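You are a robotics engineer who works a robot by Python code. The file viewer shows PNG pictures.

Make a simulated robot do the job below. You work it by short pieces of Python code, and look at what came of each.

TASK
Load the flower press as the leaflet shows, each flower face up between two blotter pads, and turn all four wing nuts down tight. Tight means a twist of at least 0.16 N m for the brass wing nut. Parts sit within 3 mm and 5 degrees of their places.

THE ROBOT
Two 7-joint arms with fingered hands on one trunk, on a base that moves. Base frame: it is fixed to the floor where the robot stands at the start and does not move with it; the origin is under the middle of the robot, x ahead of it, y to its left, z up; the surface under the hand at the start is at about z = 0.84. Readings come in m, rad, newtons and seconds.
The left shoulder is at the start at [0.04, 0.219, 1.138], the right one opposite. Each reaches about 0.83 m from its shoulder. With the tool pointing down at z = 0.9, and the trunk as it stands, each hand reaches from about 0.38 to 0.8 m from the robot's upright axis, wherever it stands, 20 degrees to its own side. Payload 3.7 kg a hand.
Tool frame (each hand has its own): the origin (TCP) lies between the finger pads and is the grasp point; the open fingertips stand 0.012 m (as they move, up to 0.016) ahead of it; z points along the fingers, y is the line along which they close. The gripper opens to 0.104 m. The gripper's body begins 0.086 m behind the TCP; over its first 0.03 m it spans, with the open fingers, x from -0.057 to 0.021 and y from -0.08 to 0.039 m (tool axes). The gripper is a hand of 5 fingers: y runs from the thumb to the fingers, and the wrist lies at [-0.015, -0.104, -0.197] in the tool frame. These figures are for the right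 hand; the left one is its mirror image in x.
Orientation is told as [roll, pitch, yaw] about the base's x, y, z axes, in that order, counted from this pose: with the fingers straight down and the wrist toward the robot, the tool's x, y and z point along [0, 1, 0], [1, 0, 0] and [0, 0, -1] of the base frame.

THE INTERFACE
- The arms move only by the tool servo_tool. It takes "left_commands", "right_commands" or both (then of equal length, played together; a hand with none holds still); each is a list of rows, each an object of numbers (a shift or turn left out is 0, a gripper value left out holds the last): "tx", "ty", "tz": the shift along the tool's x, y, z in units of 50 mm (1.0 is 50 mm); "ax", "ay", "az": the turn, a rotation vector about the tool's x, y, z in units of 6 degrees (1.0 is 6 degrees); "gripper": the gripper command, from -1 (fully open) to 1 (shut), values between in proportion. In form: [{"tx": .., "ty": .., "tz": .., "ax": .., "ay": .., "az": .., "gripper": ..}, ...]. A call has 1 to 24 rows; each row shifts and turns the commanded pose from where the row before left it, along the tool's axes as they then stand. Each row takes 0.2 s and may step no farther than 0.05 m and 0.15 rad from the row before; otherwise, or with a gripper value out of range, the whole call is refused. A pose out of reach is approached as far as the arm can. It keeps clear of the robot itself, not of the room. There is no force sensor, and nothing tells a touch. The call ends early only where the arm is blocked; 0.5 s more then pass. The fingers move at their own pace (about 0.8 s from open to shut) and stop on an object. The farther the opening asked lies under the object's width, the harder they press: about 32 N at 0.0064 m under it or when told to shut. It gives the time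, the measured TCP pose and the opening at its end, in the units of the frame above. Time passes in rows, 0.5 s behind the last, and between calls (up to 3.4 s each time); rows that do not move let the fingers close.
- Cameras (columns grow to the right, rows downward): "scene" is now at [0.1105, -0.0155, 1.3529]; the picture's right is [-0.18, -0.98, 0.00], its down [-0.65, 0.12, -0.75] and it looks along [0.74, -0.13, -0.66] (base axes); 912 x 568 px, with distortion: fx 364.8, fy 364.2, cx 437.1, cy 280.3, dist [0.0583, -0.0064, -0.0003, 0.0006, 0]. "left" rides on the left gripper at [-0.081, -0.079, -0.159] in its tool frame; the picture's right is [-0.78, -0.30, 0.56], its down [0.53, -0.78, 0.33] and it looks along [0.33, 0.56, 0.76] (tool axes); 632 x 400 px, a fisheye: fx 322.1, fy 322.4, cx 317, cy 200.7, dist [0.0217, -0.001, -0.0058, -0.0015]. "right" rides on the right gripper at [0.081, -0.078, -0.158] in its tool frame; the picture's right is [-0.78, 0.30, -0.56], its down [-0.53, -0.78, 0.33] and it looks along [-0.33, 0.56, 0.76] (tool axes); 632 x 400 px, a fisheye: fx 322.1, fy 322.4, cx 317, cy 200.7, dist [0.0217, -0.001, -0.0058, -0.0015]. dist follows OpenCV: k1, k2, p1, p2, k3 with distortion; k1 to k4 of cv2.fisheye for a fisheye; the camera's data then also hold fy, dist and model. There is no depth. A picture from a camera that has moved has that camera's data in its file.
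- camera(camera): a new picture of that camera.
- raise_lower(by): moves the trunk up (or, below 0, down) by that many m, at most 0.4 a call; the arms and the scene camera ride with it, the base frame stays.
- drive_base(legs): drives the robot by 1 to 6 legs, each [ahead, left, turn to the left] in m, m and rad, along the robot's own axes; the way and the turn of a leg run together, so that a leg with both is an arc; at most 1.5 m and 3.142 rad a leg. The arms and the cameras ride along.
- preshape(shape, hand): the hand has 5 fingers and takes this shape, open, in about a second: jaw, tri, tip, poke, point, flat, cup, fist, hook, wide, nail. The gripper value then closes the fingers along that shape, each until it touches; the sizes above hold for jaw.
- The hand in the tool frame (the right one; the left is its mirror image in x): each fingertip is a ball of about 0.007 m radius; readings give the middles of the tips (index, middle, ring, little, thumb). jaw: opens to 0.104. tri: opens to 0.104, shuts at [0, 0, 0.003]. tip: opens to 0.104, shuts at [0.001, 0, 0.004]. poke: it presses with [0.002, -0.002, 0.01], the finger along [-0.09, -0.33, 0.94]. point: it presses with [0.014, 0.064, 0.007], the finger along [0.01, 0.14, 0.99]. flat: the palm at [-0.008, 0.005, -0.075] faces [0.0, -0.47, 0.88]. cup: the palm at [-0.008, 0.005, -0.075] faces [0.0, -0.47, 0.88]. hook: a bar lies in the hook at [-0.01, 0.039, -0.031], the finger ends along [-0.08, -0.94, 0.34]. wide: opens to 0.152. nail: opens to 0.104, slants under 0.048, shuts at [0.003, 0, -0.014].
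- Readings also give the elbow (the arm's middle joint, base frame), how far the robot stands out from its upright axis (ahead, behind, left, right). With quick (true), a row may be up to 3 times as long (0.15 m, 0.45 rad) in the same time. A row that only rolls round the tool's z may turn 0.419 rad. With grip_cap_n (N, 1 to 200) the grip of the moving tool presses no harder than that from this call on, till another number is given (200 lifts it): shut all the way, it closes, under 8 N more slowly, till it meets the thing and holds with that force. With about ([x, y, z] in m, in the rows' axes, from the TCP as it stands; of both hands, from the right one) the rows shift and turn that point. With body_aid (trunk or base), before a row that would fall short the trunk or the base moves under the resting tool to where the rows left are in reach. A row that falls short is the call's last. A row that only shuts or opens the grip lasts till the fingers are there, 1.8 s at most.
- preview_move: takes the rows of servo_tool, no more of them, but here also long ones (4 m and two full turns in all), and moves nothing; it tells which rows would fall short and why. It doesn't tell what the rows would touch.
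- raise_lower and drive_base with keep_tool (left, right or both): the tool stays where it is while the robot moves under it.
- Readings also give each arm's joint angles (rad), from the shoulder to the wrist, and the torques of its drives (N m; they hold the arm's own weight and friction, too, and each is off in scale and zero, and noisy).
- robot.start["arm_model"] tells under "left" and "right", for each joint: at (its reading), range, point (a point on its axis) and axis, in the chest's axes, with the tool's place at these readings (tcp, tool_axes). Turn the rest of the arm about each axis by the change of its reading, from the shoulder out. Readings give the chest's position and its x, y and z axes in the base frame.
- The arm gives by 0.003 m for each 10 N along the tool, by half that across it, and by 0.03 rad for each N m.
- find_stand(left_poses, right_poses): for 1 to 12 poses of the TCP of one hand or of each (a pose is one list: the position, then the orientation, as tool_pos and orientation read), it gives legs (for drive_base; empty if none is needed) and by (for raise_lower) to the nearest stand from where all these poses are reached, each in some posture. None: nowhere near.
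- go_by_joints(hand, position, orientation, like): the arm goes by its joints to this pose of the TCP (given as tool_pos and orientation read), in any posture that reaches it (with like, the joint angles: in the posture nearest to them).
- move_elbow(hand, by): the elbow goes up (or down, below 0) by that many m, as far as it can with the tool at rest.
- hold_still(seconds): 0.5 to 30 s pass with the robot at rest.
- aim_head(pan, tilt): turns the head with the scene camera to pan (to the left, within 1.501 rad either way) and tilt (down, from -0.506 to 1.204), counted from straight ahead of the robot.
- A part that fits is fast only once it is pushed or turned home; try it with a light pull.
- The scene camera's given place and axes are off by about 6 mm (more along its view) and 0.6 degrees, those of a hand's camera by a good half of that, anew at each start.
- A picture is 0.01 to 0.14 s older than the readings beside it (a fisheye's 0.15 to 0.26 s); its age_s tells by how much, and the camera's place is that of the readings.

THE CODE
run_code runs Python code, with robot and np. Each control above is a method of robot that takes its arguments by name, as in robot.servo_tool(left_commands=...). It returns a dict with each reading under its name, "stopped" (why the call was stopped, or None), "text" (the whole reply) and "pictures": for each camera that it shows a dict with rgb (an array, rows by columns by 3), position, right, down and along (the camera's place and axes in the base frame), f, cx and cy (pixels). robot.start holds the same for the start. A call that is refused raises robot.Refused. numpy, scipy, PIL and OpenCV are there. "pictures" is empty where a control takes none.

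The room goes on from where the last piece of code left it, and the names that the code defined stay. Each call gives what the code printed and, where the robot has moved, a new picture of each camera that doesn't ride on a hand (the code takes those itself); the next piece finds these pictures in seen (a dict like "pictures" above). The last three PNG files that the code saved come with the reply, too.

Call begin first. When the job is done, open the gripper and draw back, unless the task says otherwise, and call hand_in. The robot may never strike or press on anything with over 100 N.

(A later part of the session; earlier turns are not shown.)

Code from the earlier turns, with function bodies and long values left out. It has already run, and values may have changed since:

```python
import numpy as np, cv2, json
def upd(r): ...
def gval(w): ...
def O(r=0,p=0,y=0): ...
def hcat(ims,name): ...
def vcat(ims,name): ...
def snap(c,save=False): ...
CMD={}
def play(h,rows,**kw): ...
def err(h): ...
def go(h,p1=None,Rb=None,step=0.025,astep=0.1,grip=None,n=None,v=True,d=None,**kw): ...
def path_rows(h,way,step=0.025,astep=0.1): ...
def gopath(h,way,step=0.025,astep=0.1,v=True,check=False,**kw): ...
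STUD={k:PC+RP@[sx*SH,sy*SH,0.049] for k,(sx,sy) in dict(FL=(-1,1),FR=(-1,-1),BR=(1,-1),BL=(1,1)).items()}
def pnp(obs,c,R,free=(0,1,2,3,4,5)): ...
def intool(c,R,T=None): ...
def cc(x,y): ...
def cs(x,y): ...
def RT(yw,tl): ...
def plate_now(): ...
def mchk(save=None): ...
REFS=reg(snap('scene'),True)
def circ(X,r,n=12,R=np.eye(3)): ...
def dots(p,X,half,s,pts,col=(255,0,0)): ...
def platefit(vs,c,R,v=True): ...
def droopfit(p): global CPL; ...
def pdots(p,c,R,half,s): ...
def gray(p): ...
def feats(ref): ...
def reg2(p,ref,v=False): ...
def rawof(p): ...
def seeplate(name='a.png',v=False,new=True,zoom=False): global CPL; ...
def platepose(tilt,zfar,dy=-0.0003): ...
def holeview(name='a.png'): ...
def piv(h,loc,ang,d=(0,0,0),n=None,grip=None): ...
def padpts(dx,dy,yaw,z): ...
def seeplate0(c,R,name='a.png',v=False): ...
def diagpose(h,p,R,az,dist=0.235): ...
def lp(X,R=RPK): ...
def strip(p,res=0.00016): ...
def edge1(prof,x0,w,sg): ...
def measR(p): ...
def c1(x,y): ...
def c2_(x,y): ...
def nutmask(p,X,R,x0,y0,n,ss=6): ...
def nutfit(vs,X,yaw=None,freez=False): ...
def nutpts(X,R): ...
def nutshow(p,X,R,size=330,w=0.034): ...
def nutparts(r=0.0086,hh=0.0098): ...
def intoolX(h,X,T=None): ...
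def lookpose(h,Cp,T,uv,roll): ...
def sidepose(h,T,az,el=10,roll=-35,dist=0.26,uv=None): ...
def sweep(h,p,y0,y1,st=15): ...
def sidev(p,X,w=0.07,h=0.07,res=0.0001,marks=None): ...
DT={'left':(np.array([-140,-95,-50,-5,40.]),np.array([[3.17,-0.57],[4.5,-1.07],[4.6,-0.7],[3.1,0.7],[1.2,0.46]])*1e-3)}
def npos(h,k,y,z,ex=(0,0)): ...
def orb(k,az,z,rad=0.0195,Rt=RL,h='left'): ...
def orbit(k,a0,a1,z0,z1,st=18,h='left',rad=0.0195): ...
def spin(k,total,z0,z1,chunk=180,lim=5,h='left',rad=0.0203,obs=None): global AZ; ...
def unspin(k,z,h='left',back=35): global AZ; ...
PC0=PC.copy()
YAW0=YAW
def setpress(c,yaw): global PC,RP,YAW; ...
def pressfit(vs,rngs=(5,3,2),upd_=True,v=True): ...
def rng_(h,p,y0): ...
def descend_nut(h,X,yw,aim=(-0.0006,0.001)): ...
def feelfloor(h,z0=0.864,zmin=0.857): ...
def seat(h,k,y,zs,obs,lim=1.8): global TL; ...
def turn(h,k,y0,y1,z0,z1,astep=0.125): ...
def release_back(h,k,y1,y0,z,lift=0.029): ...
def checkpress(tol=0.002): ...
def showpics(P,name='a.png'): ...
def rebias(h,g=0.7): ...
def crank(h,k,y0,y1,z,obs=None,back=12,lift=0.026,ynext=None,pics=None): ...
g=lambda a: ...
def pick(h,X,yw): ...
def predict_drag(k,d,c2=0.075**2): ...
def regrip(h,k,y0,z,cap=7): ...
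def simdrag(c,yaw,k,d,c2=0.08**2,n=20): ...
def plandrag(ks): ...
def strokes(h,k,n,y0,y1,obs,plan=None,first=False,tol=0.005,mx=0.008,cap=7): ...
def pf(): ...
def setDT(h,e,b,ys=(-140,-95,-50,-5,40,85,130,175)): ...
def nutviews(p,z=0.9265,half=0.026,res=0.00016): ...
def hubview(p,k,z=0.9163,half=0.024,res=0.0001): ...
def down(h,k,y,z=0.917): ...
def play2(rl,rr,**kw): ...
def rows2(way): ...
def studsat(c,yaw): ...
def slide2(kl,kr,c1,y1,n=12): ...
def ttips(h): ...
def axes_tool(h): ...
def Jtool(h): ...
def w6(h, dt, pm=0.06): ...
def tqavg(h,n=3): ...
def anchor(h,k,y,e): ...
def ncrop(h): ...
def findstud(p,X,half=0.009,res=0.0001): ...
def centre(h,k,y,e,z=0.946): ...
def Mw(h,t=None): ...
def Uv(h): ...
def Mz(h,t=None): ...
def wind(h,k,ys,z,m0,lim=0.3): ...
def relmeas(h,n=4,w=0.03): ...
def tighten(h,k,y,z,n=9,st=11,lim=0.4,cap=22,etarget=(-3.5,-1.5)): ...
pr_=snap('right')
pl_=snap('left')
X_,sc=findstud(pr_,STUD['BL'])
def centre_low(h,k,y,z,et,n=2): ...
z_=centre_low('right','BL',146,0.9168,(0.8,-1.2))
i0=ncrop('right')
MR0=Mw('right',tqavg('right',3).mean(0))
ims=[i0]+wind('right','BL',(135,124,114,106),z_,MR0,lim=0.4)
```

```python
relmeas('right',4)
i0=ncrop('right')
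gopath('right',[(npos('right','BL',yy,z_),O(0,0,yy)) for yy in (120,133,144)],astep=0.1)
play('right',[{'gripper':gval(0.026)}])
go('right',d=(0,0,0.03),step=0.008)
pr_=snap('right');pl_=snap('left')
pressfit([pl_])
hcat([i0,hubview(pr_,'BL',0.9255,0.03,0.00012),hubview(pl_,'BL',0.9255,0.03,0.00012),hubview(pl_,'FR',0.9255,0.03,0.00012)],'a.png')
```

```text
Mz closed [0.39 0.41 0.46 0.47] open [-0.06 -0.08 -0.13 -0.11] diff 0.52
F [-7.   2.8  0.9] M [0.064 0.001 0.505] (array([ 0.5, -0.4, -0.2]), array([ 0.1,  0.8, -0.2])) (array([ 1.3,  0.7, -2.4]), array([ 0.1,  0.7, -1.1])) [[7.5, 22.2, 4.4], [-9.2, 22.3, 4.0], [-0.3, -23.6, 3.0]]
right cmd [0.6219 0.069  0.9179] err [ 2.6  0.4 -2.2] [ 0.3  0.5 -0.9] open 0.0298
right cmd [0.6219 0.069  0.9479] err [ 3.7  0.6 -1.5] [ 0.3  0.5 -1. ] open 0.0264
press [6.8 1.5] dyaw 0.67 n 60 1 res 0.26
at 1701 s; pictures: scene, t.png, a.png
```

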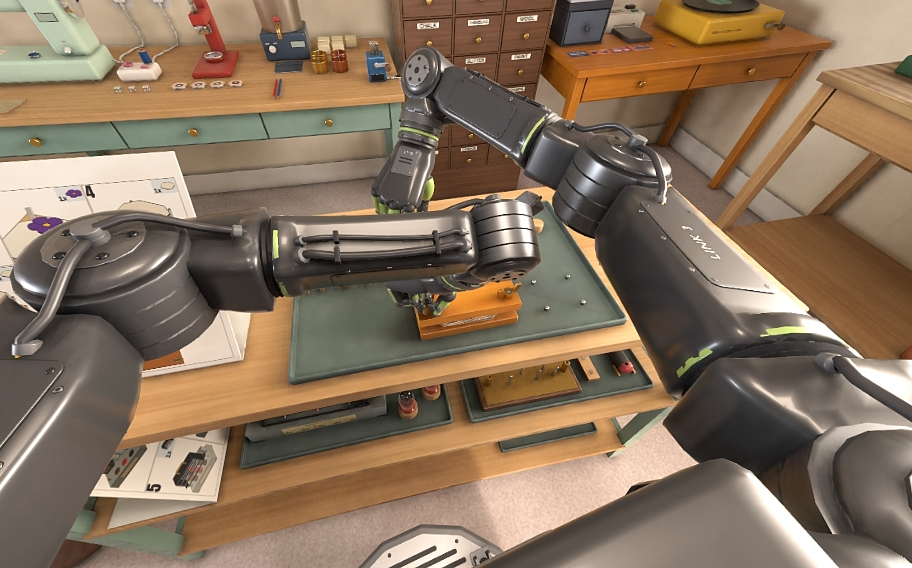

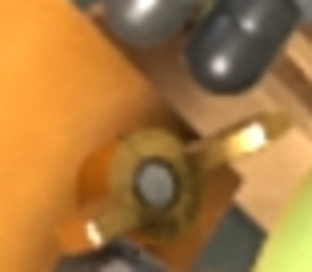

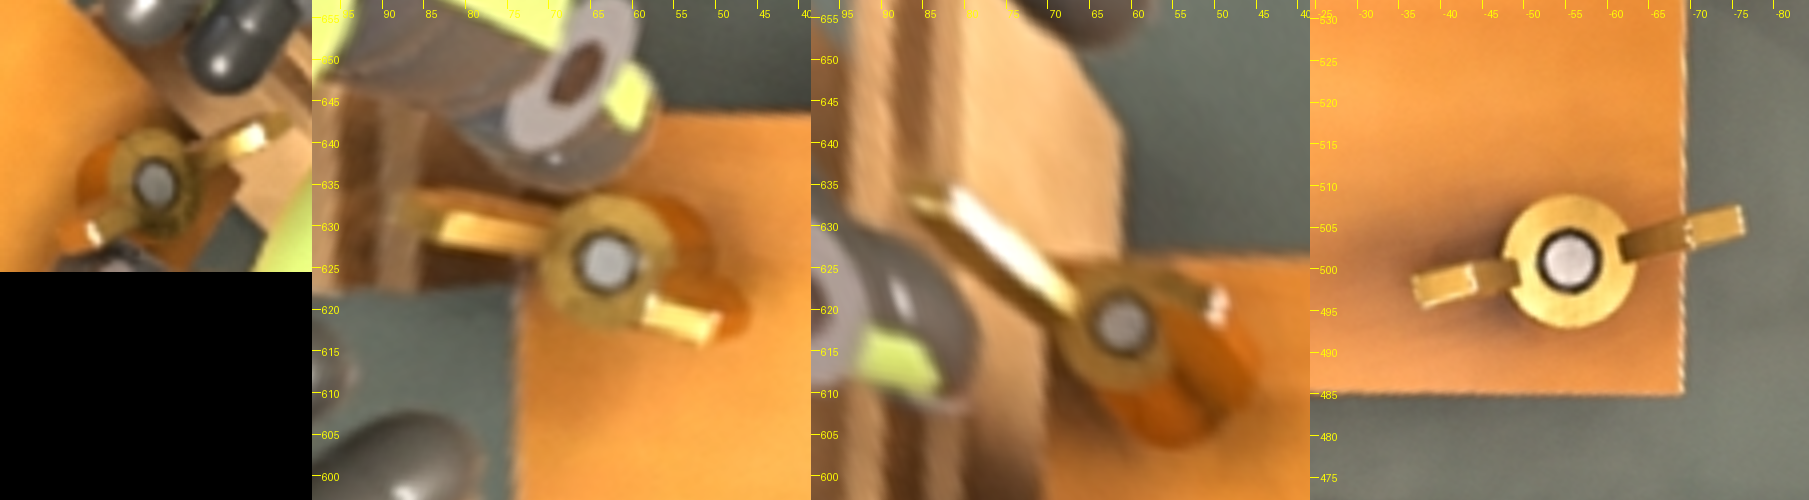

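```python
gopath('right',[(np.array([0.63,0.0,0.96]),O(0,0,144)),(np.array([0.62,-0.09,0.97]),O(0,0,150))],check=True)
play('left',[{'gripper':gval(0.026)}])
go('left',d=(0,0,0.031),step=0.008)
setDT('left',(-1.5,-2),(2,2),ys=tuple(range(-185,190,15)))
gopath('left',[(npos('left','FL',yy,0.949),O(0,0,yy)) for yy in np.linspace(40,-138,6)],astep=0.14,check=True)
pl_,X_,e_=centre('left','FL',-138,(-1.5,-2))
setDT('right',(0.8,-1.2),(1,0),ys=tuple(range(-185,200,15)))
for y in (168,175,180): print(y,robot.preview_move(right_commands=path_rows('right',[(npos('right','FR',y,0.95),O(0,0,y)),(npos('right','FR',y,0.917),O(0,0,y))]+[(npos('right','FR',yy,0.917),O(0,0,yy)) for yy in (150,120,90)],0.3,0.5))['text'].split('\n')[0][:300])
pr_=snap('right')
hcat([hubview(pl_,'FL',0.9255,0.03,0.00012),hubview(pr_,'FR',0.9255,0.03,0.00012)],'a.png')
```

```text
right cmd [ 0.62 -0.09  0.97] err [ 0.5  1.  -1.1] [ 0.4  0.7 -1.3] open 0.0264
left cmd [0.5021 0.0708 0.9482] err [-1.5  0.9 -0.3] [-0.3  0.1  0.1] open 0.0288
left cmd [0.5008 0.065  0.949 ] err [-2.5  0.8 -0.6] [-0.4  0.1  0.1] open 0.0288
left FL b [-1.1  0.9] spread [ 0.8 -1.6  0.5] score 0.64 err [-1.5   0.3  -1.15]
168 every row is in reach
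175 every row is in reach
180 every row is in reach
at 1714 s; pictures: scene, a.png
```

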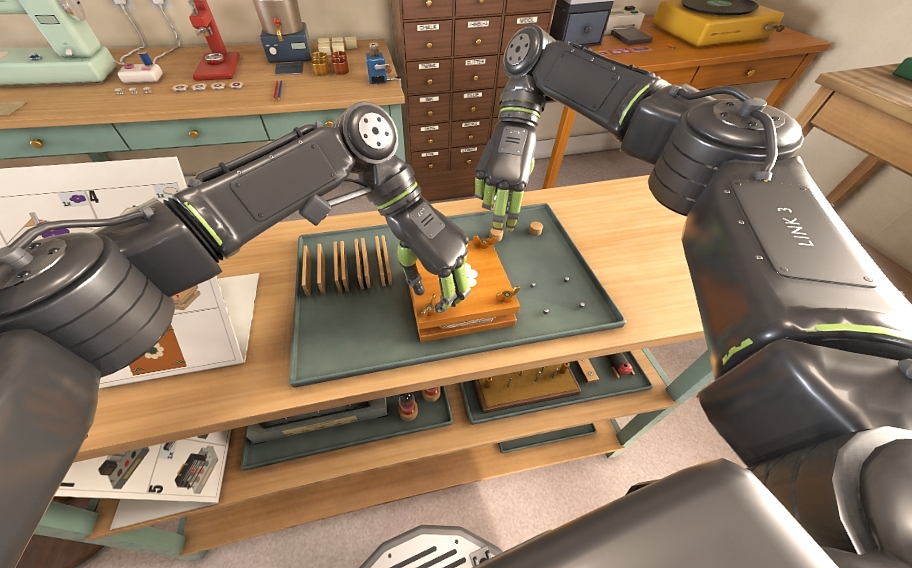

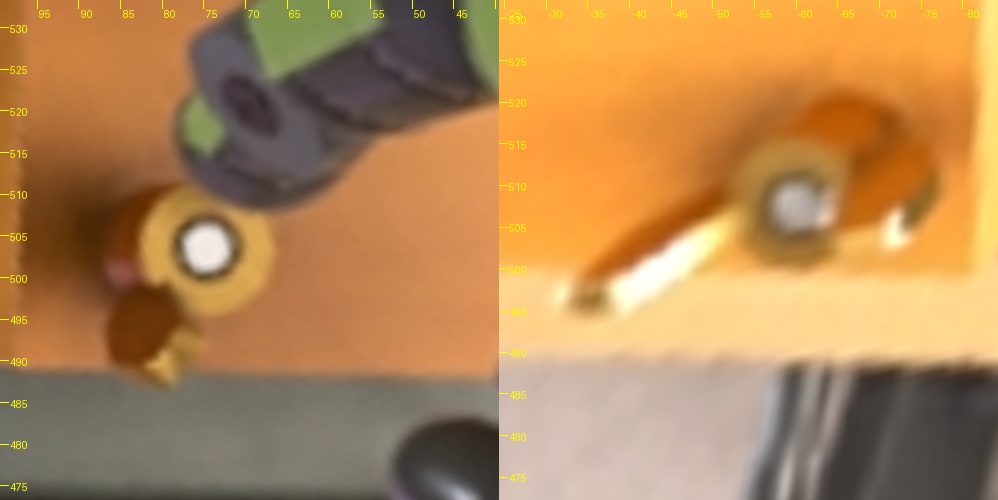

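```python
setDT('left',(-1.5,-2),(1,0),ys=tuple(range(-185,190,15)))
gopath('left',[(np.array([0.53,0.075,0.955]),O(0,0,-95)),(np.array([0.58,0.075,0.955]),O(0,0,-55)),(npos('left','BL',-30,0.947),O(0,0,-30))],check=True)
pl_,X_,e_=centre('left','BL',-30,(-1.5,-2))
go('left',npos('left','BL',-30,0.944),v=False)
down('left','BL',-30,0.9172)
zl_=centre_low('left','BL',-30,0.9172,(-1.5,-2),1)
i0=ncrop('left')
play('left',[{'gripper':1.0}],grip_cap_n=16);print(ttips('left'),err('left'));i1=ncrop('left')
gopath('right',[(np.array([0.56,-0.08,0.96]),O(0,0,165)),(npos('right','FR',179,0.947),O(0,0,179))],check=True)
pr_,X_,e_=centre('right','FR',179,(0.8,-1.2))
hcat([i0,i1,hubview(pr_,'FR',0.9255,0.03,0.00012)],'a.png')
```

```text
left cmd [0.6286 0.0687 0.947 ] err [-3.1 -0.2  2. ] [-0.4 -0.2  0.1] open 0.0288
left BL b [-4.1  0.6] spread [ 1.1 -1.3 -0.1] score 0.58 err [-3.2  -0.6   1.55]
left F [0.1 0.4 0.7] [-1.5  1.2 -0.1]
left F [-0.6  0.9  0.9] [-0.7 -0.   0.6]
hub in tool [-4.  -5.   1.5] 0.57 [-0.7 -0.   0.6]
hub in tool [-3.2 -1.6 -1. ] 0.59 [-0.7  0.1 -1. ] [0.6302 0.0675 0.9163]
[[-8.8, 9.9, 4.4], [9.0, 7.8, 3.1], [0.3, -14.5, 3.1]] (array([-0.6,  0.4, -1. ]), array([-0.4,  0. ,  0. ]))
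right cmd [ 0.5001 -0.0535  0.947 ] err [ 2.4  3.7 -0.7] [-0.1  0.5 -1. ] open 0.0264
right FR b [2.3 2.5] spread [-1.2  1.2 -0.5] score 0.57 err [ 0.9   2.95 -0.25]
at 1730 s; pictures: scene, t.png, a.png
```

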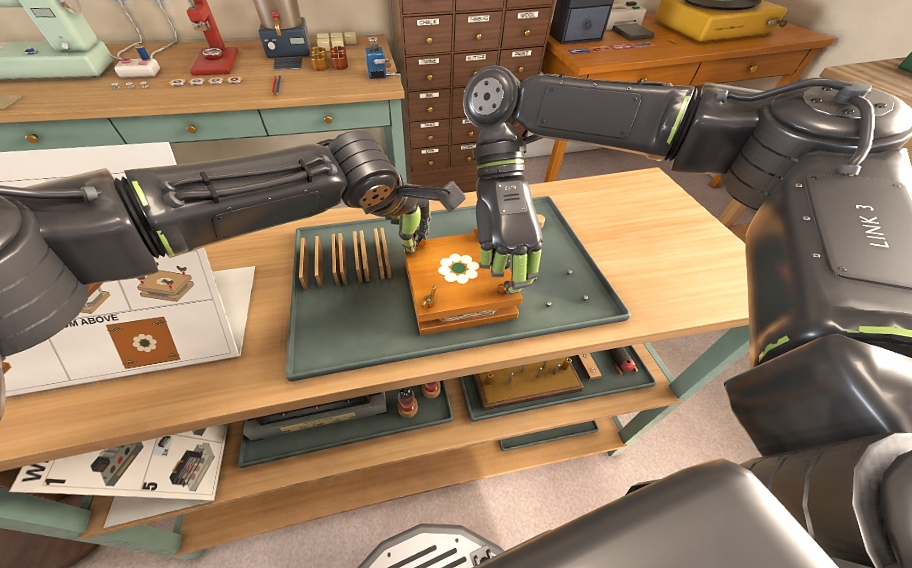

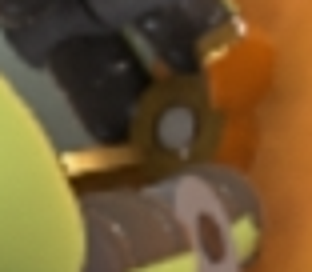

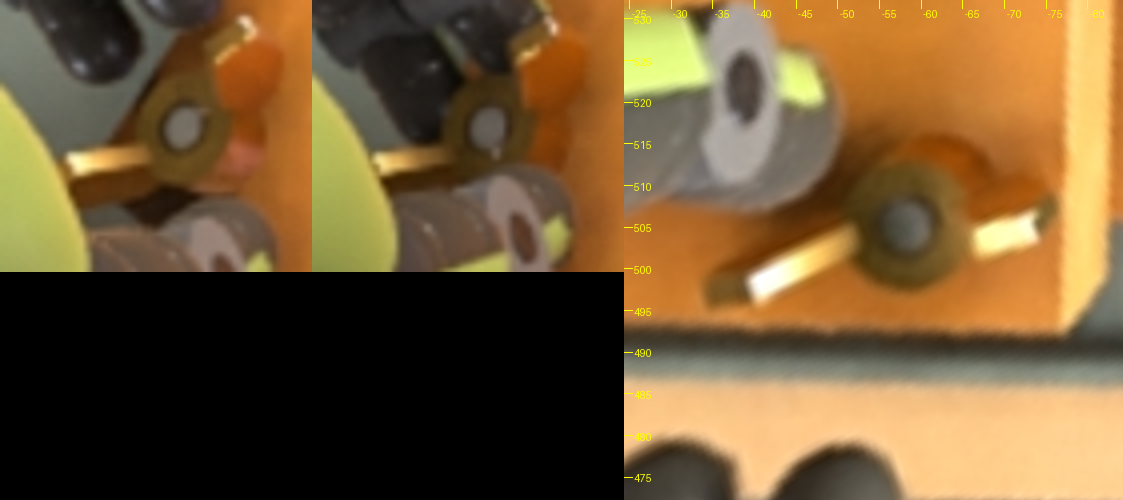

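```python
go('right',npos('right','FR',179,0.944),v=False)
down('right','FR',179,0.9168)
z_=centre_low('right','FR',179,0.9168,(0.8,-1.2))
i0=ncrop('right');MR0=Mw('right',tqavg('right',3).mean(0))
play('right',[{'gripper':1.0}],grip_cap_n=24);print(ttips('right'),err('right'))
ims=[i0]+wind('right','FR',(167,156,146,137,128,120),z_,MR0,lim=0.4)
hcat(ims[-6:],'a.png')
```

```text
right F [-0.1 -0.3  0.5] [0.5 2.4 0.7]
right F [ 0.1 -0.4  0.5] [-0.   2.2  0.3]
hub in tool [ 0.8 -1.5  0.8] 0.59 [-0.   2.2  0.3]
hub in tool [ 0.9 -1.5  0.8] 0.59 [-0.   2.2  0.3] [ 0.4988 -0.056   0.9168]
[[9.7, 9.4, 3.7], [-9.3, 8.3, 3.2], [-0.4, -15.3, 3.7]] (array([-0.5,  2.4,  0.3]), array([-0.1,  0.5, -1. ]))
167 Mz [0.1  0.12] Mw [ 0.18 -1.03  0.63] (array([-0.7,  2.3, -0.2]), array([-0.1,  1. , -0.8])) [[7.4, 6.6, 2.8], [-8.9, 8.0, 4.6], [-1.5, -15.2, 2.3]]
156 Mz [0.23 0.25] Mw [ 0.29 -1.26  0.87] (array([-1.2,  2.4, -0.2]), array([-0.2,  0.8, -0.5])) [[7.4, 6.6, 2.8], [-8.9, 8.4, 3.6], [-1.5, -15.2, 2.3]]
146 Mz [0.29 0.3 ] Mw [ 0.46 -1.06  0.81] (array([-1.6,  2.4, -0. ]), array([ 0. ,  0.6, -0.6])) [[7.4, 4.8, 3.1], [-8.4, 9.0, 4.0], [-2.3, -15.0, 1.8]]
137 Mz [0.5  0.42] Mw [ 0.76 -1.26  1.05] (array([0.1, 1.9, 0.7]), array([-0.1,  0.8,  0.1])) [[9.6, 4.0, 3.0], [-8.7, 10.1, 4.0], [-2.2, -15.5, 1.3]]
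at 1743 s; pictures: scene, t.png, a.png
```

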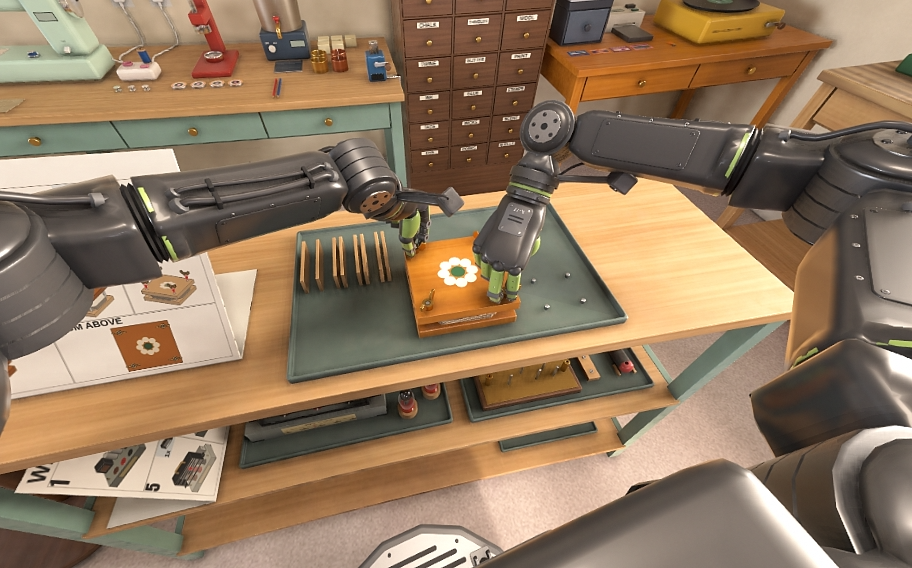

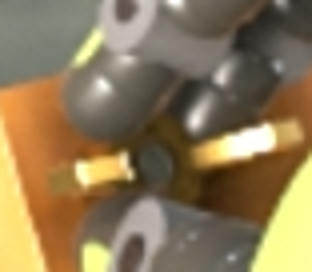

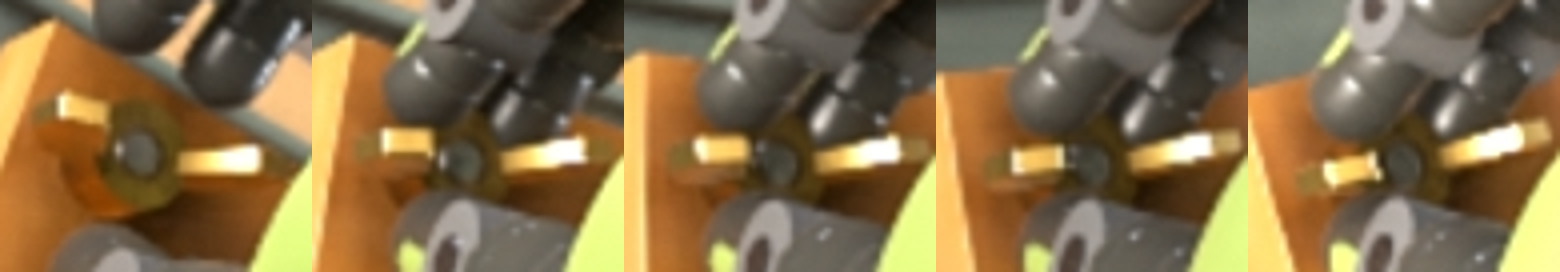

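```python
relmeas('right',4)
gopath('right',[(npos('right','FR',yy,z_),O(0,0,yy)) for yy in (148,158)],astep=0.1)
play('right',[{'gripper':gval(0.026)}])
go('right',d=(0,0,0.032),step=0.008)
play('left',[{'gripper':gval(0.026)}])
go('left',d=(0,0,0.032),step=0.008)
gopath('right',[(np.array([0.53,-0.08,1.0]),O(0,0,110)),(np.array([0.56,-0.09,1.02]),O(0,0,50))],check=True)
gopath('left',[(np.array([0.60,0.10,1.0]),O(0,0,-35)),(np.array([0.555,0.11,1.03]),O(0,0,-40))],check=True)
upd(robot.hold_still(seconds=0.5))
pr_=snap('right');pl_=snap('left');ps_=reg2(snap('scene'),REFS)
pressfit([ps_],upd_=False);pressfit([pr_,pl_])
r1=nutviews(pr_);r2=nutviews(pl_)
vcat([hcat(r1,'t.png'),hcat(r2,'t.png')],'a.png')
```

```text
Mz closed [0.35 0.36 0.35 0.38] open [-0.05 -0.08 -0.07 -0.06] diff 0.43
F [-7.5 -1.9  1. ] M [ 0.011 -0.018  0.426] (array([-0.1,  1.8,  0.4]), array([-0.1,  0.8,  0.1])) (array([0.9, 2.8, 0.9]), array([-0.1,  0.6, -0.9])) [[9.0, 22.3, 4.1], [-9.1, 22.8, 3.9], [0.0, -23.1, 2.8]]
right cmd [ 0.4992 -0.0556  0.9168] err [1.4 2.5 0.7] [ 0.4  0.5 -1.1] open 0.0308
right cmd [ 0.4992 -0.0556  0.9488] err [-0.3  1.8 -1.4] [ 0.4  0.5 -1.1] open 0.0256
left cmd [0.6302 0.0675 0.9483] err [ 0.9  0.6 -0.6] [-0.4  0.1  0.1] open 0.0258
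right cmd [ 0.56 -0.09  1.02] err [ 0.2  1.9 -0.3] [ 0.4  0.5 -0.9] open 0.0255
left cmd [0.555 0.11  1.03 ] err [-0.9  0.9  1. ] [-0.2 -0.1  0. ] open 0.0258
press [6.1 1.8] dyaw -0.74 n 32 1 res 0.07
press [6.4 1.5] dyaw -0.45 n 63 2 res 0.64
at 1760 s; pictures: scene, t.png, a.png
```

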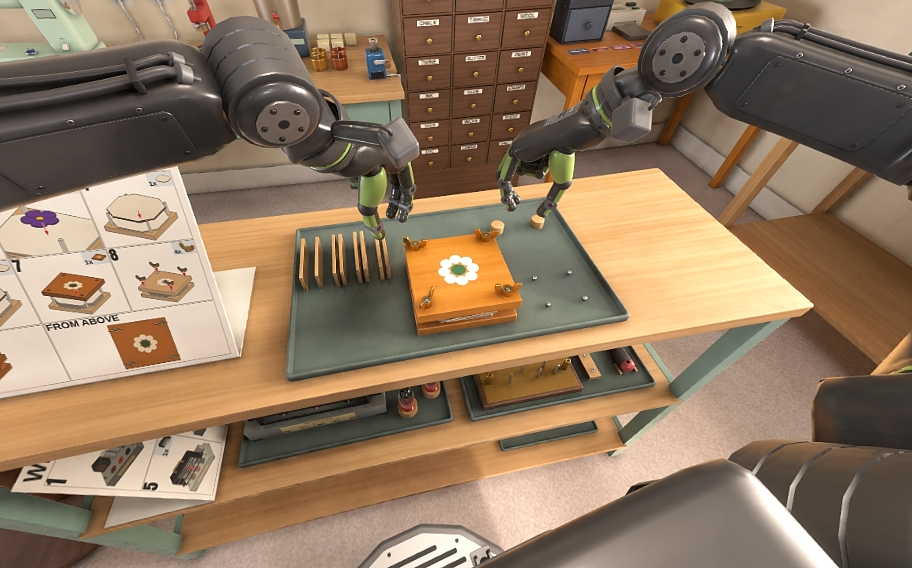

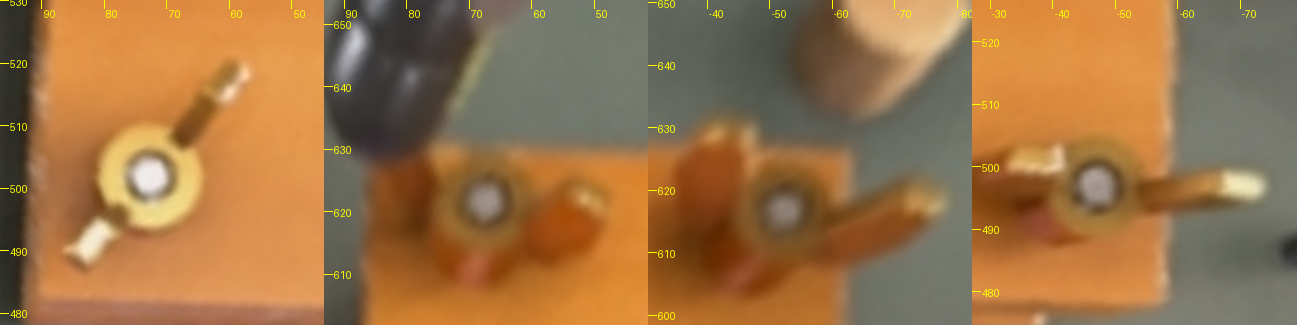

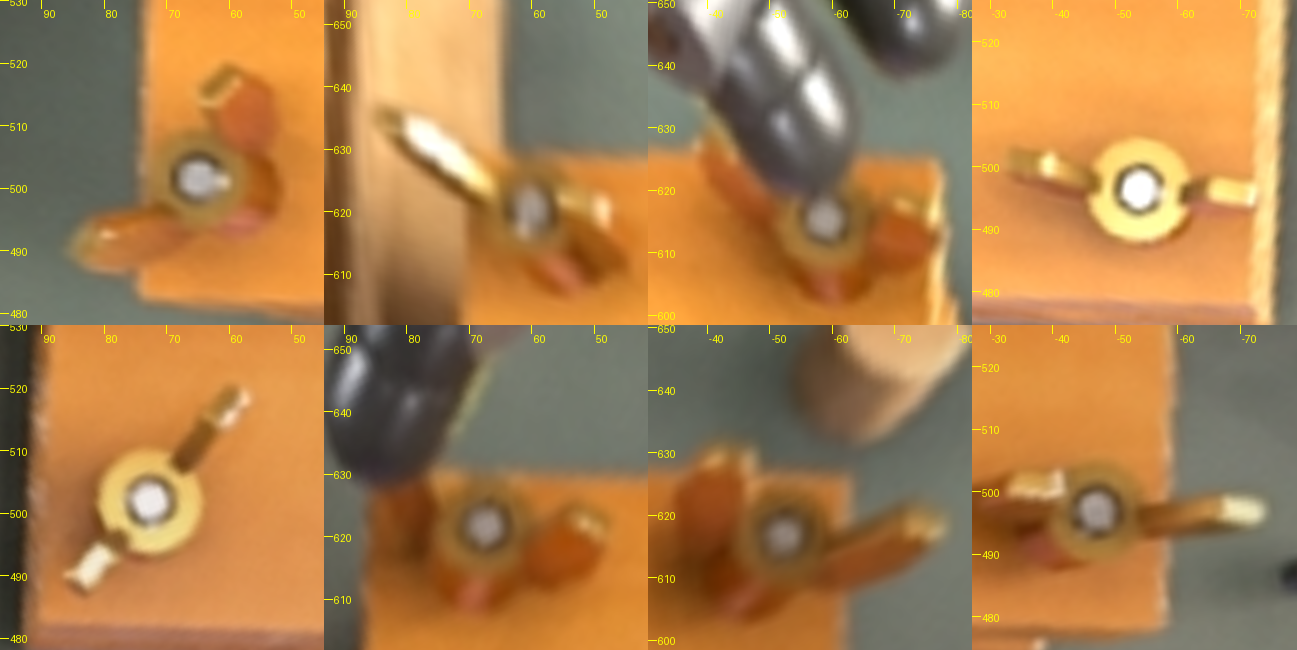

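```python
setDT('left',(-3.5,-2),(0,0),ys=tuple(range(-185,190,15)));setDT('right',(0.8,-1.2),(1,0),ys=tuple(range(-185,200,15)))
gopath('right',[(np.array([0.60,-0.08,1.0]),O(0,0,100)),(npos('right','BR',152,0.975),O(0,0,152)),(npos('right','BR',152,0.947),O(0,0,152))],check=True)
gopath('left',[(np.array([0.52,0.08,1.0]),O(0,0,0)),(npos('left','FL',40,0.975),O(0,0,40)),(npos('left','FL',40,0.947),O(0,0,40))],check=True)
pl_,X_,e_=centre('left','FL',40,(-3.5,-2));go('left',npos('left','FL',40,0.944),v=False);down('left','FL',40,0.9172)
zl_=centre_low('left','FL',40,0.9172,(-3.5,-2),1)
il=ncrop('left');ML0=Mw('left',tqavg('left',3).mean(0))
play('left',[{'gripper':1.0}],grip_cap_n=16);print(ttips('left'),err('left'))
pr_,X_,e_=centre('right','BR',152,(0.8,-1.2));go('right',npos('right','BR',152,0.944),v=False);down('right','BR',152,0.9168)
z_=centre_low('right','BR',152,0.9168,(0.8,-1.2))
i0=ncrop('right');MR0=Mw('right',tqavg('right',3).mean(0))
play('right',[{'gripper':1.0}],grip_cap_n=24);print(ttips('right'),err('right'))
ims=[il,i0]+wind('right','BR',(140,130,121,113,106),z_,MR0,lim=0.38)
hcat(ims[-6:],'a.png')
```

```text
right cmd [ 0.6228 -0.0553  0.947 ] err [ 0.2 -0.2 -2. ] [ 0.2  0.4 -0.8] open 0.0255
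left cmd [0.5034 0.0746 0.947 ] err [-1.1 -0.  -1.8] [-0.3  0.1  0.1] open 0.0258
left FL b [-1.1 -1.8] spread [0.2 0.3 0.6] score 0.59 err [-1.1  -0.05 -1.9 ]
left F [ 0.7 -0.2 -0. ] [ 0.  -0.4 -0.5]
left F [-0.1  0.6  1.1] [-1.5 -0.5  0.6]
hub in tool [-2.9 -4.1  1.5] 0.62 [-1.5 -0.5  0.6]
hub in tool [-6.2 -0.3  0.8] 0.59 [-2.   0.   0.8] [0.5028 0.0756 0.9163]
[[-9.7, 12.9, 3.6], [9.7, 12.8, 4.3], [0.4, -15.3, 3.2]] (array([-1.9,  0.4,  1.1]), array([-0.2, -0.1, -0.1]))
right BR b [ 3.  -0.9] spread [-1.6  0.3 -1. ] score 0.61 err [ 1.2 -0.7 -1.6]
right F [ 0.3 -0.1  0.7] [ 0.2  0.7 -1.1]
right F [0.3 0.2 2.5] [ 0.5  1.4 -0.6]
hub in tool [ 5.1 -3.8 -0.1] 0.63 [ 0.5  1.4 -0.6]
hub in tool [ 0.7 -1.9  0.2] 0.61 [ 0.6  2.3 -0.4]
hub in tool [ 0.7 -1.9  0.2] 0.59 [ 0.6  2.3 -0.4] [ 0.6211 -0.0589  0.9169]
[[9.0, 7.9, 5.8], [-8.6, 10.2, 5.3], [-0.5, -21.4, 2.3]] (array([-0.4,  1.4,  0.8]), array([ 0.3,  0.6, -1. ]))
140 Mz [0.17 0.14] Mw [ 0.58 -0.97  0.61] (array([-1.5,  0.5, -1. ]), array([ 0. ,  0.7, -0.4])) [[2.5, 5.0, 2.7], [-8.4, 9.2, 4.8], [-4.1, -14.5, 1.8]]
130 Mz [0.34 0.26] Mw [ 1.41 -1.    0.71] (array([-1.5,  0.7,  0.6]), array([ 0.1,  0.9, -0.1])) [[3.4, 2.9, 3.8], [-7.6, 7.6, 2.5], [0.8, -14.6, 1.9]]
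121 Mz [0.4  0.34] Mw [ 1.39 -1.33  0.95] (array([-1.9,  1.4,  0.6]), array([ 0.2,  1. , -0.2])) [[3.5, 2.6, 3.0], [-6.8, 8.5, 3.0], [-1.3, -14.6, 1.7]]
113 Mz [0.44 0.35] Mw [ 1.54 -1.39  1.  ] (array([-1.8,  2.8,  0.1]), array([ 0.5,  0.6, -0.2])) [[3.8, 3.6, 2.2], [-6.5, 9.1, 4.0], [-4.6, -15.5, 1.8]]
at 1790 s; pictures: scene, t.png, a.png
```

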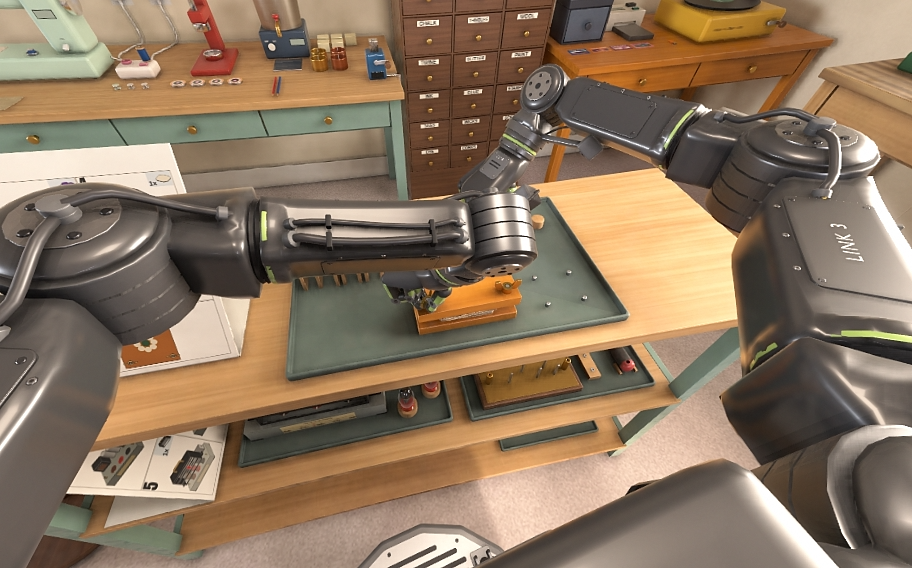

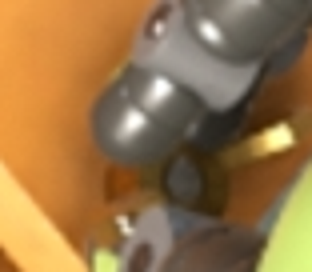

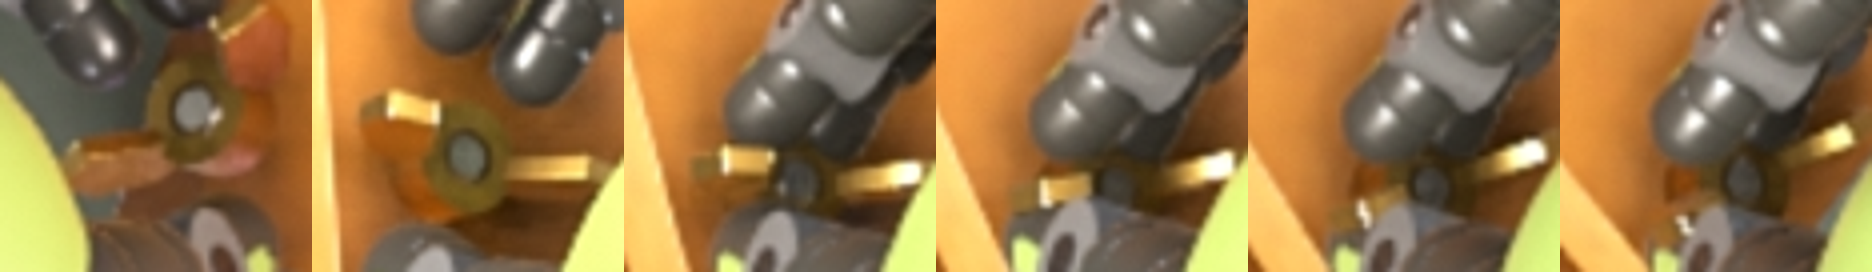

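```python
relmeas('right',4)
gopath('right',[(npos('right','BR',yy,z_),O(0,0,yy)) for yy in (125,137,149)],astep=0.1)
play('right',[{'gripper':gval(0.026)}])
z_=centre_low('right','BR',149,0.9168,(0.8,-1.2),1)
pr_=snap('right');i0=hubview(pr_,'BR',0.9255,0.03,0.00019)
play('right',[{'gripper':1.0}],grip_cap_n=16);print(ttips('right'),err('right'))
play('left',[{'gripper':1.0}],grip_cap_n=22)
ims=[i0]+wind('left','FL',(28,18,9,1,-6),zl_,ML0,lim=0.38)
hcat(ims[-6:],'a.png')
```

```text
Mz closed [0.26 0.29 0.3  0.37] open [-0.05 -0.18 -0.02 -0.03] diff 0.37
F [-5.1 -5.2  0.4] M [ 0.016 -0.007  0.368] (array([-1.5,  2.4,  0. ]), array([ 0.4,  0.6, -0.1])) (array([2. , 2.1, 0.2]), array([ 0.4,  0.4, -1. ])) [[8.6, 22.7, 3.9], [-7.9, 21.8, 4.2], [-0.7, -22.9, 2.4]]
right cmd [ 0.6211 -0.0589  0.9169] err [-0.4 -1.3 -1.3] [ 0.   0.9 -1.1] open 0.0311
hub in tool [-11.6   2.4   0.1] 0.35 [ 0.3  0.2 -0.5]
hub in tool [ 1.9 -5.4  0.8] 0.49 [2.  1.6 0.4] [ 0.6241 -0.0476  0.9168]
[[9.3, 10.8, 4.0], [-7.2, 11.0, 3.6], [-1.2, -23.3, 3.8]] (array([0.8, 1.4, 0.4]), array([ 0.3,  0.8, -0.6]))
28 Mz [0.12 0.  ] Mw [ 0.25 -1.05  0.62] (array([-1.6,  0.8, -0.8]), array([-0.2, -0.1, -0.3])) [[-1.6, 11.0, 3.7], [9.3, 0.6, 2.3], [0.7, -10.3, 2.3]]
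18 Mz [0.03 0.11] Mw [-0.2  -1.44  0.81] (array([-0.4,  1.8,  0.8]), array([ 0.1, -0.1,  0.2])) [[-14.3, 8.7, 4.2], [9.2, -3.9, -0.7], [-3.6, -11.0, 2.6]]
9 Mz [ 0.   -0.04] Mw [-0.44 -0.97  0.45] (array([-2.3, -0. , -0.2]), array([-0.2, -0.2, -0.5])) [[-7.7, 11.3, 5.1], [9.7, -4.3, -0.3], [-3.6, -11.0, 2.6]]
1 Mz [0.13 0.3 ] Mw [-0.42 -0.55  0.47] (array([-1.1,  0.7,  0.4]), array([-0.1, -0.1,  0.4])) [[-9.0, 11.0, 5.0], [9.6, -5.2, -1.4], [-4.2, -11.4, 2.9]]
-6 Mz [0.5 0.6] Mw [-0.25 -0.4   0.74] (array([-0.9,  0.6,  0.1]), array([-0.2, -0.3,  0.9])) [[-7.0, 12.5, 5.5], [10.3, -6.7, -3.3], [-3.9, -10.2, 1.6]]
at 1808 s; pictures: scene, t.png, a.png
```

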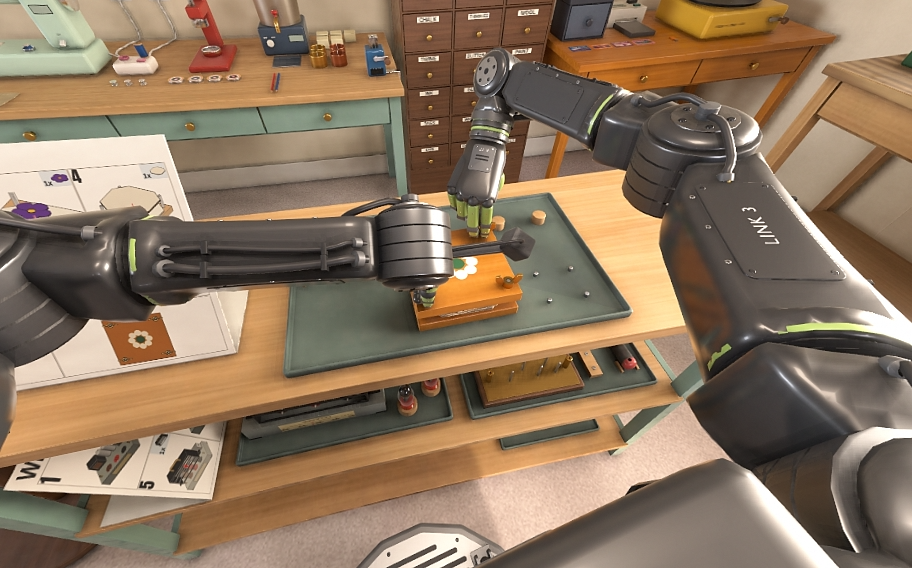

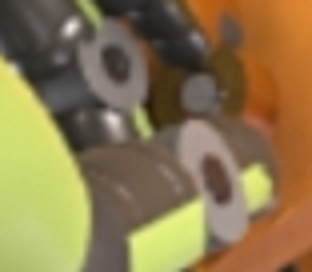

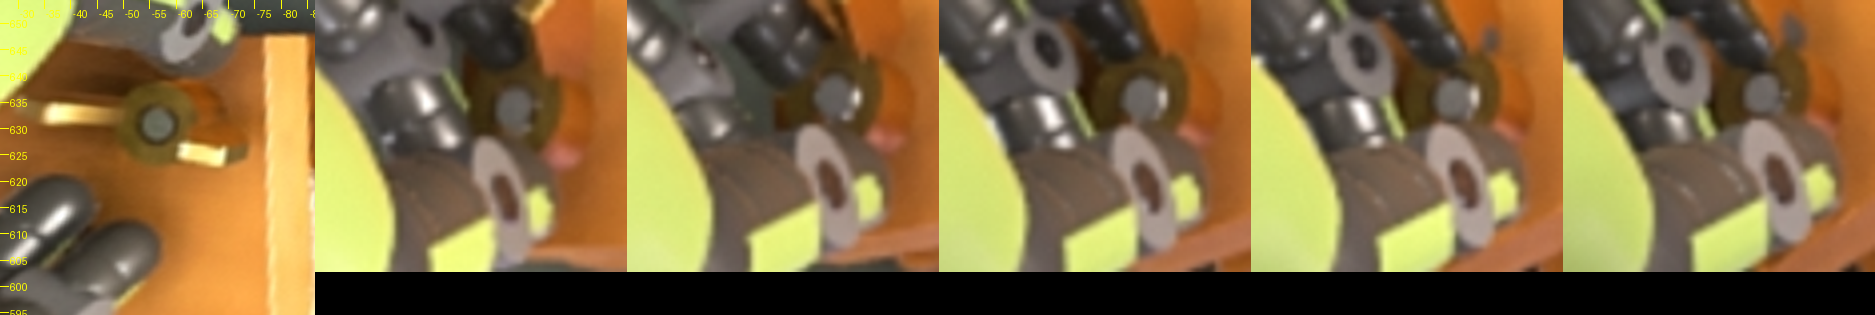

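```python
relmeas('left',4)
gopath('left',[(npos('left','FL',yy,zl_),O(0,0,yy)) for yy in (10,25,38)],astep=0.1)
play2([{'gripper':gval(0.026)}],[{'gripper':gval(0.026)}])
go('left',d=(0,0,0.031),step=0.008);go('right',d=(0,0,0.031),step=0.008)
upd(robot.hold_still(seconds=0.5))
pr_=snap('right');pl_=snap('left')
pressfit([pl_],upd_=False);pressfit([pr_],upd_=False);pressfit([pl_,pr_])
r1=nutviews(pr_);r2=nutviews(pl_)
vcat([hcat(r1,'t.png'),hcat(r2,'t.png')],'a.png')
```

```text
Mz closed [0.72 0.63 0.72 0.72] open [0.14 0.17 0.13 0.16] diff 0.54
F [-0.3  3.2  1.1] M [0.01  0.019 0.539] (array([-0.7,  0.9, -0. ]), array([-0.2, -0.4,  0.9])) (array([-0.9,  1.2, -1.4]), array([-0.1, -0.2,  0. ])) [[-7.6, 22.0, 3.8], [8.6, 21.8, 4.0], [0.1, -22.8, 3.3]]
left cmd [0.5029 0.0756 0.9163] err [-0.8 -0.1  0.6] [-0.1 -0.4 -0.1] open 0.0299
left cmd [0.5029 0.0756 0.9473] err [-1.4  0.2 -1.9] [-0.1 -0.2 -0.1] open 0.0245
right cmd [ 0.6241 -0.0476  0.9478] err [ 2.4  1.5 -1.1] [ 0.2  0.7 -0.9] open 0.0252
press [6.4 4.2] dyaw -0.37 n 60 1 res 0.32
pressfit: too few edges 4
press [6.4 4.1] dyaw -0.38 n 66 1 res 0.32
at 1819 s; pictures: scene, t.png, a.png
```

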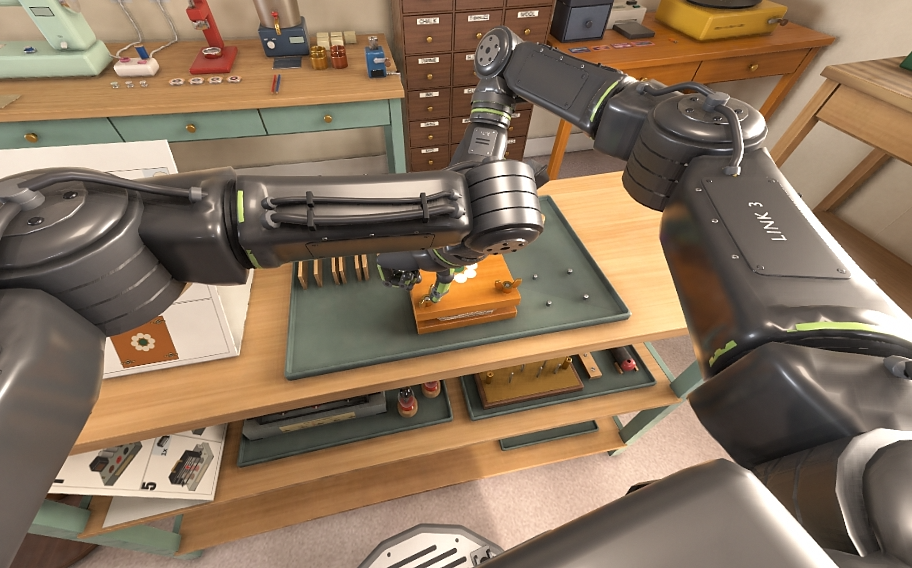

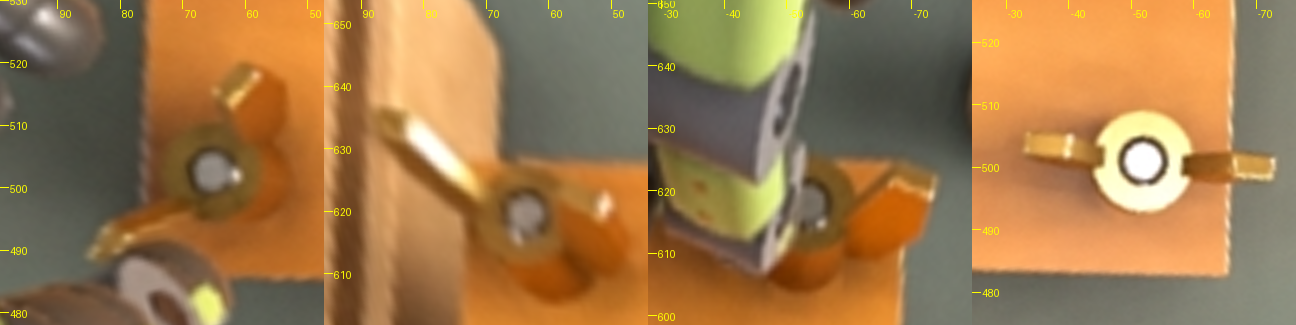

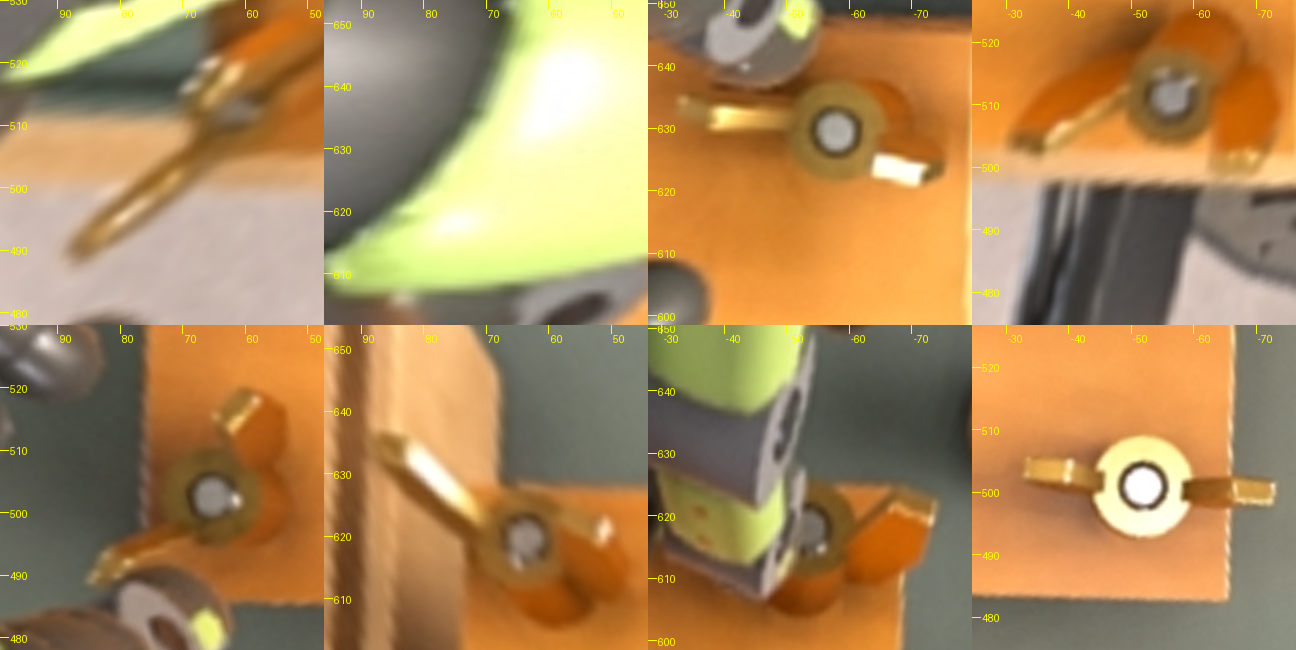

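```python
pl_,X_,e_=centre('left','FL',42,(-0.5,-2.5));go('left',npos('left','FL',42,0.944),O(0,0,42),v=False);down('left','FL',42,0.9172)
zl_=centre_low('left','FL',42,0.9172,(-0.5,-2.5),1)
pr_,X_,e_=centre('right','BR',154,(0.8,-2.2));go('right',npos('right','BR',154,0.944),O(0,0,154),v=False);down('right','BR',154,0.9168)
z_=centre_low('right','BR',154,0.9168,(0.8,-2.2),1)
i0=ncrop('left');i1=ncrop('right')
play2([{'gripper':1.0}]*2,[{'gripper':1.0}]*2,grip_cap_n=14);upd(robot.hold_still(seconds=1.0))
print(ttips('left'),ttips('right'),err('left'),err('right'))
pl_=snap('left');pressfit([pl_])
hcat([i0,i1,ncrop('left'),ncrop('right')],'a.png')
```

```text
left FL b [-1.7  3. ] spread [-2.4 -0.6  0.4] score 0.60 err [-1.2  0.1 -2.4]
left F [-0.1  0.2  0.5] [-1.8 -1.3 -0.6]
left F [-0.1  0.4  0.1] [-0.6 -0.5  1.5]
hub in tool [ 1.5 -1.6  2.4] 0.6 [-0.6 -0.5  1.5]
hub in tool [ 0.8 -2.8 -1.1] 0.61 [-0.7 -0.9 -0.6] [0.5066 0.0741 0.9158]
right BR b [ 4.9 10.3] spread [0.1 0.1 0.4] score 0.65 err [ 2.45  1.45 -1.6 ]
right F [ 0.5 -0.2  0.7] [ 0.9  2.  -1.7]
right F [0.1 0.1 2.4] [1.4 1.3 0.3]
hub in tool [-9.3 -4.5  0.8] 0.57 [1.4 1.3 0.3]
hub in tool [-0.5 -1.9  0.7] 0.57 [0.6 0.5 0.7] [ 0.6238 -0.0552  0.9163]
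[[-9.8, 9.9, 4.3], [8.8, 7.8, 3.6], [0.9, -14.8, 2.0]] [[9.0, 6.7, 3.2], [-9.7, 8.2, 4.0], [1.5, -14.0, 3.2]] (array([-2.1, -0.3,  0.8]), array([-0.3,  0.1, -0.2])) (array([-0.1,  1.3,  0.5]), array([ 0. ,  0.3, -1.2]))
press [8.9 4.3] dyaw -0.3 n 55 1 res 0.21
at 1833 s; pictures: scene, t.png, a.png
```

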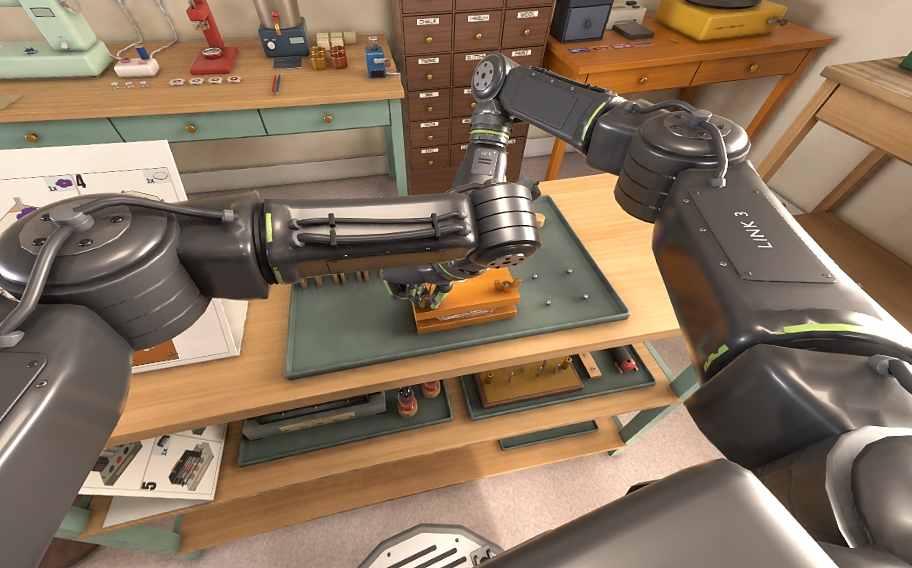

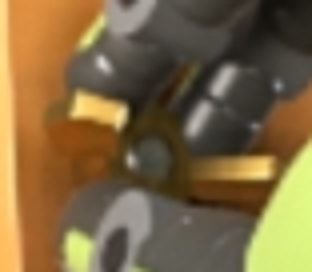

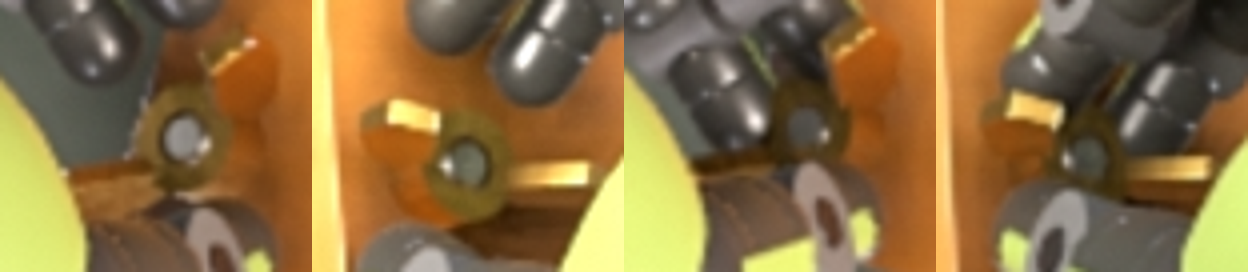

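```python
pressfit([reg2(snap('scene'),REFS)],upd_=False)
setpress(PC0[:2]+[0.008,0.0042],YAW0-0.4)
slide2('FL','BR',PC0[:2]+[-0.0008,-0.0005],YAW0,n=6)
upd(robot.hold_still(seconds=0.5))
pressfit([snap('left')],upd_=False);pressfit([reg2(snap('scene'),REFS)],upd_=False)
print(ttips('left'),ttips('right'),err('left'),err('right'))
```

```text
pressfit: too few edges 5
every row is in reach
left fingertips at the last pose, as now bent (base frame): [[0.631, 0.054, 0.911], [0.621, 0.069, 0.912], [0.602, 0.077, 0.978], [0.596, 0.087, 0.983], [0.606, 0.052, 0.912]]
ri
press [2.5 2. ] dyaw -1.09 n 28 0 res 0.19
pressfit: too few edges 5
[[-10.0, 11.5, 4.9], [8.4, 8.0, 4.3], [0.0, -12.3, 3.4]] [[9.0, 4.8, 3.2], [-9.1, 7.7, 3.9], [-0.4, -15.2, 3.2]] (array([0.9, 2.3, 1.7]), array([ 0.1, -0.3,  0.1])) (array([3.3, 2.7, 0.9]), array([ 0.3,  0.1, -1.2]))
at 1835 s; pictures: scene
```

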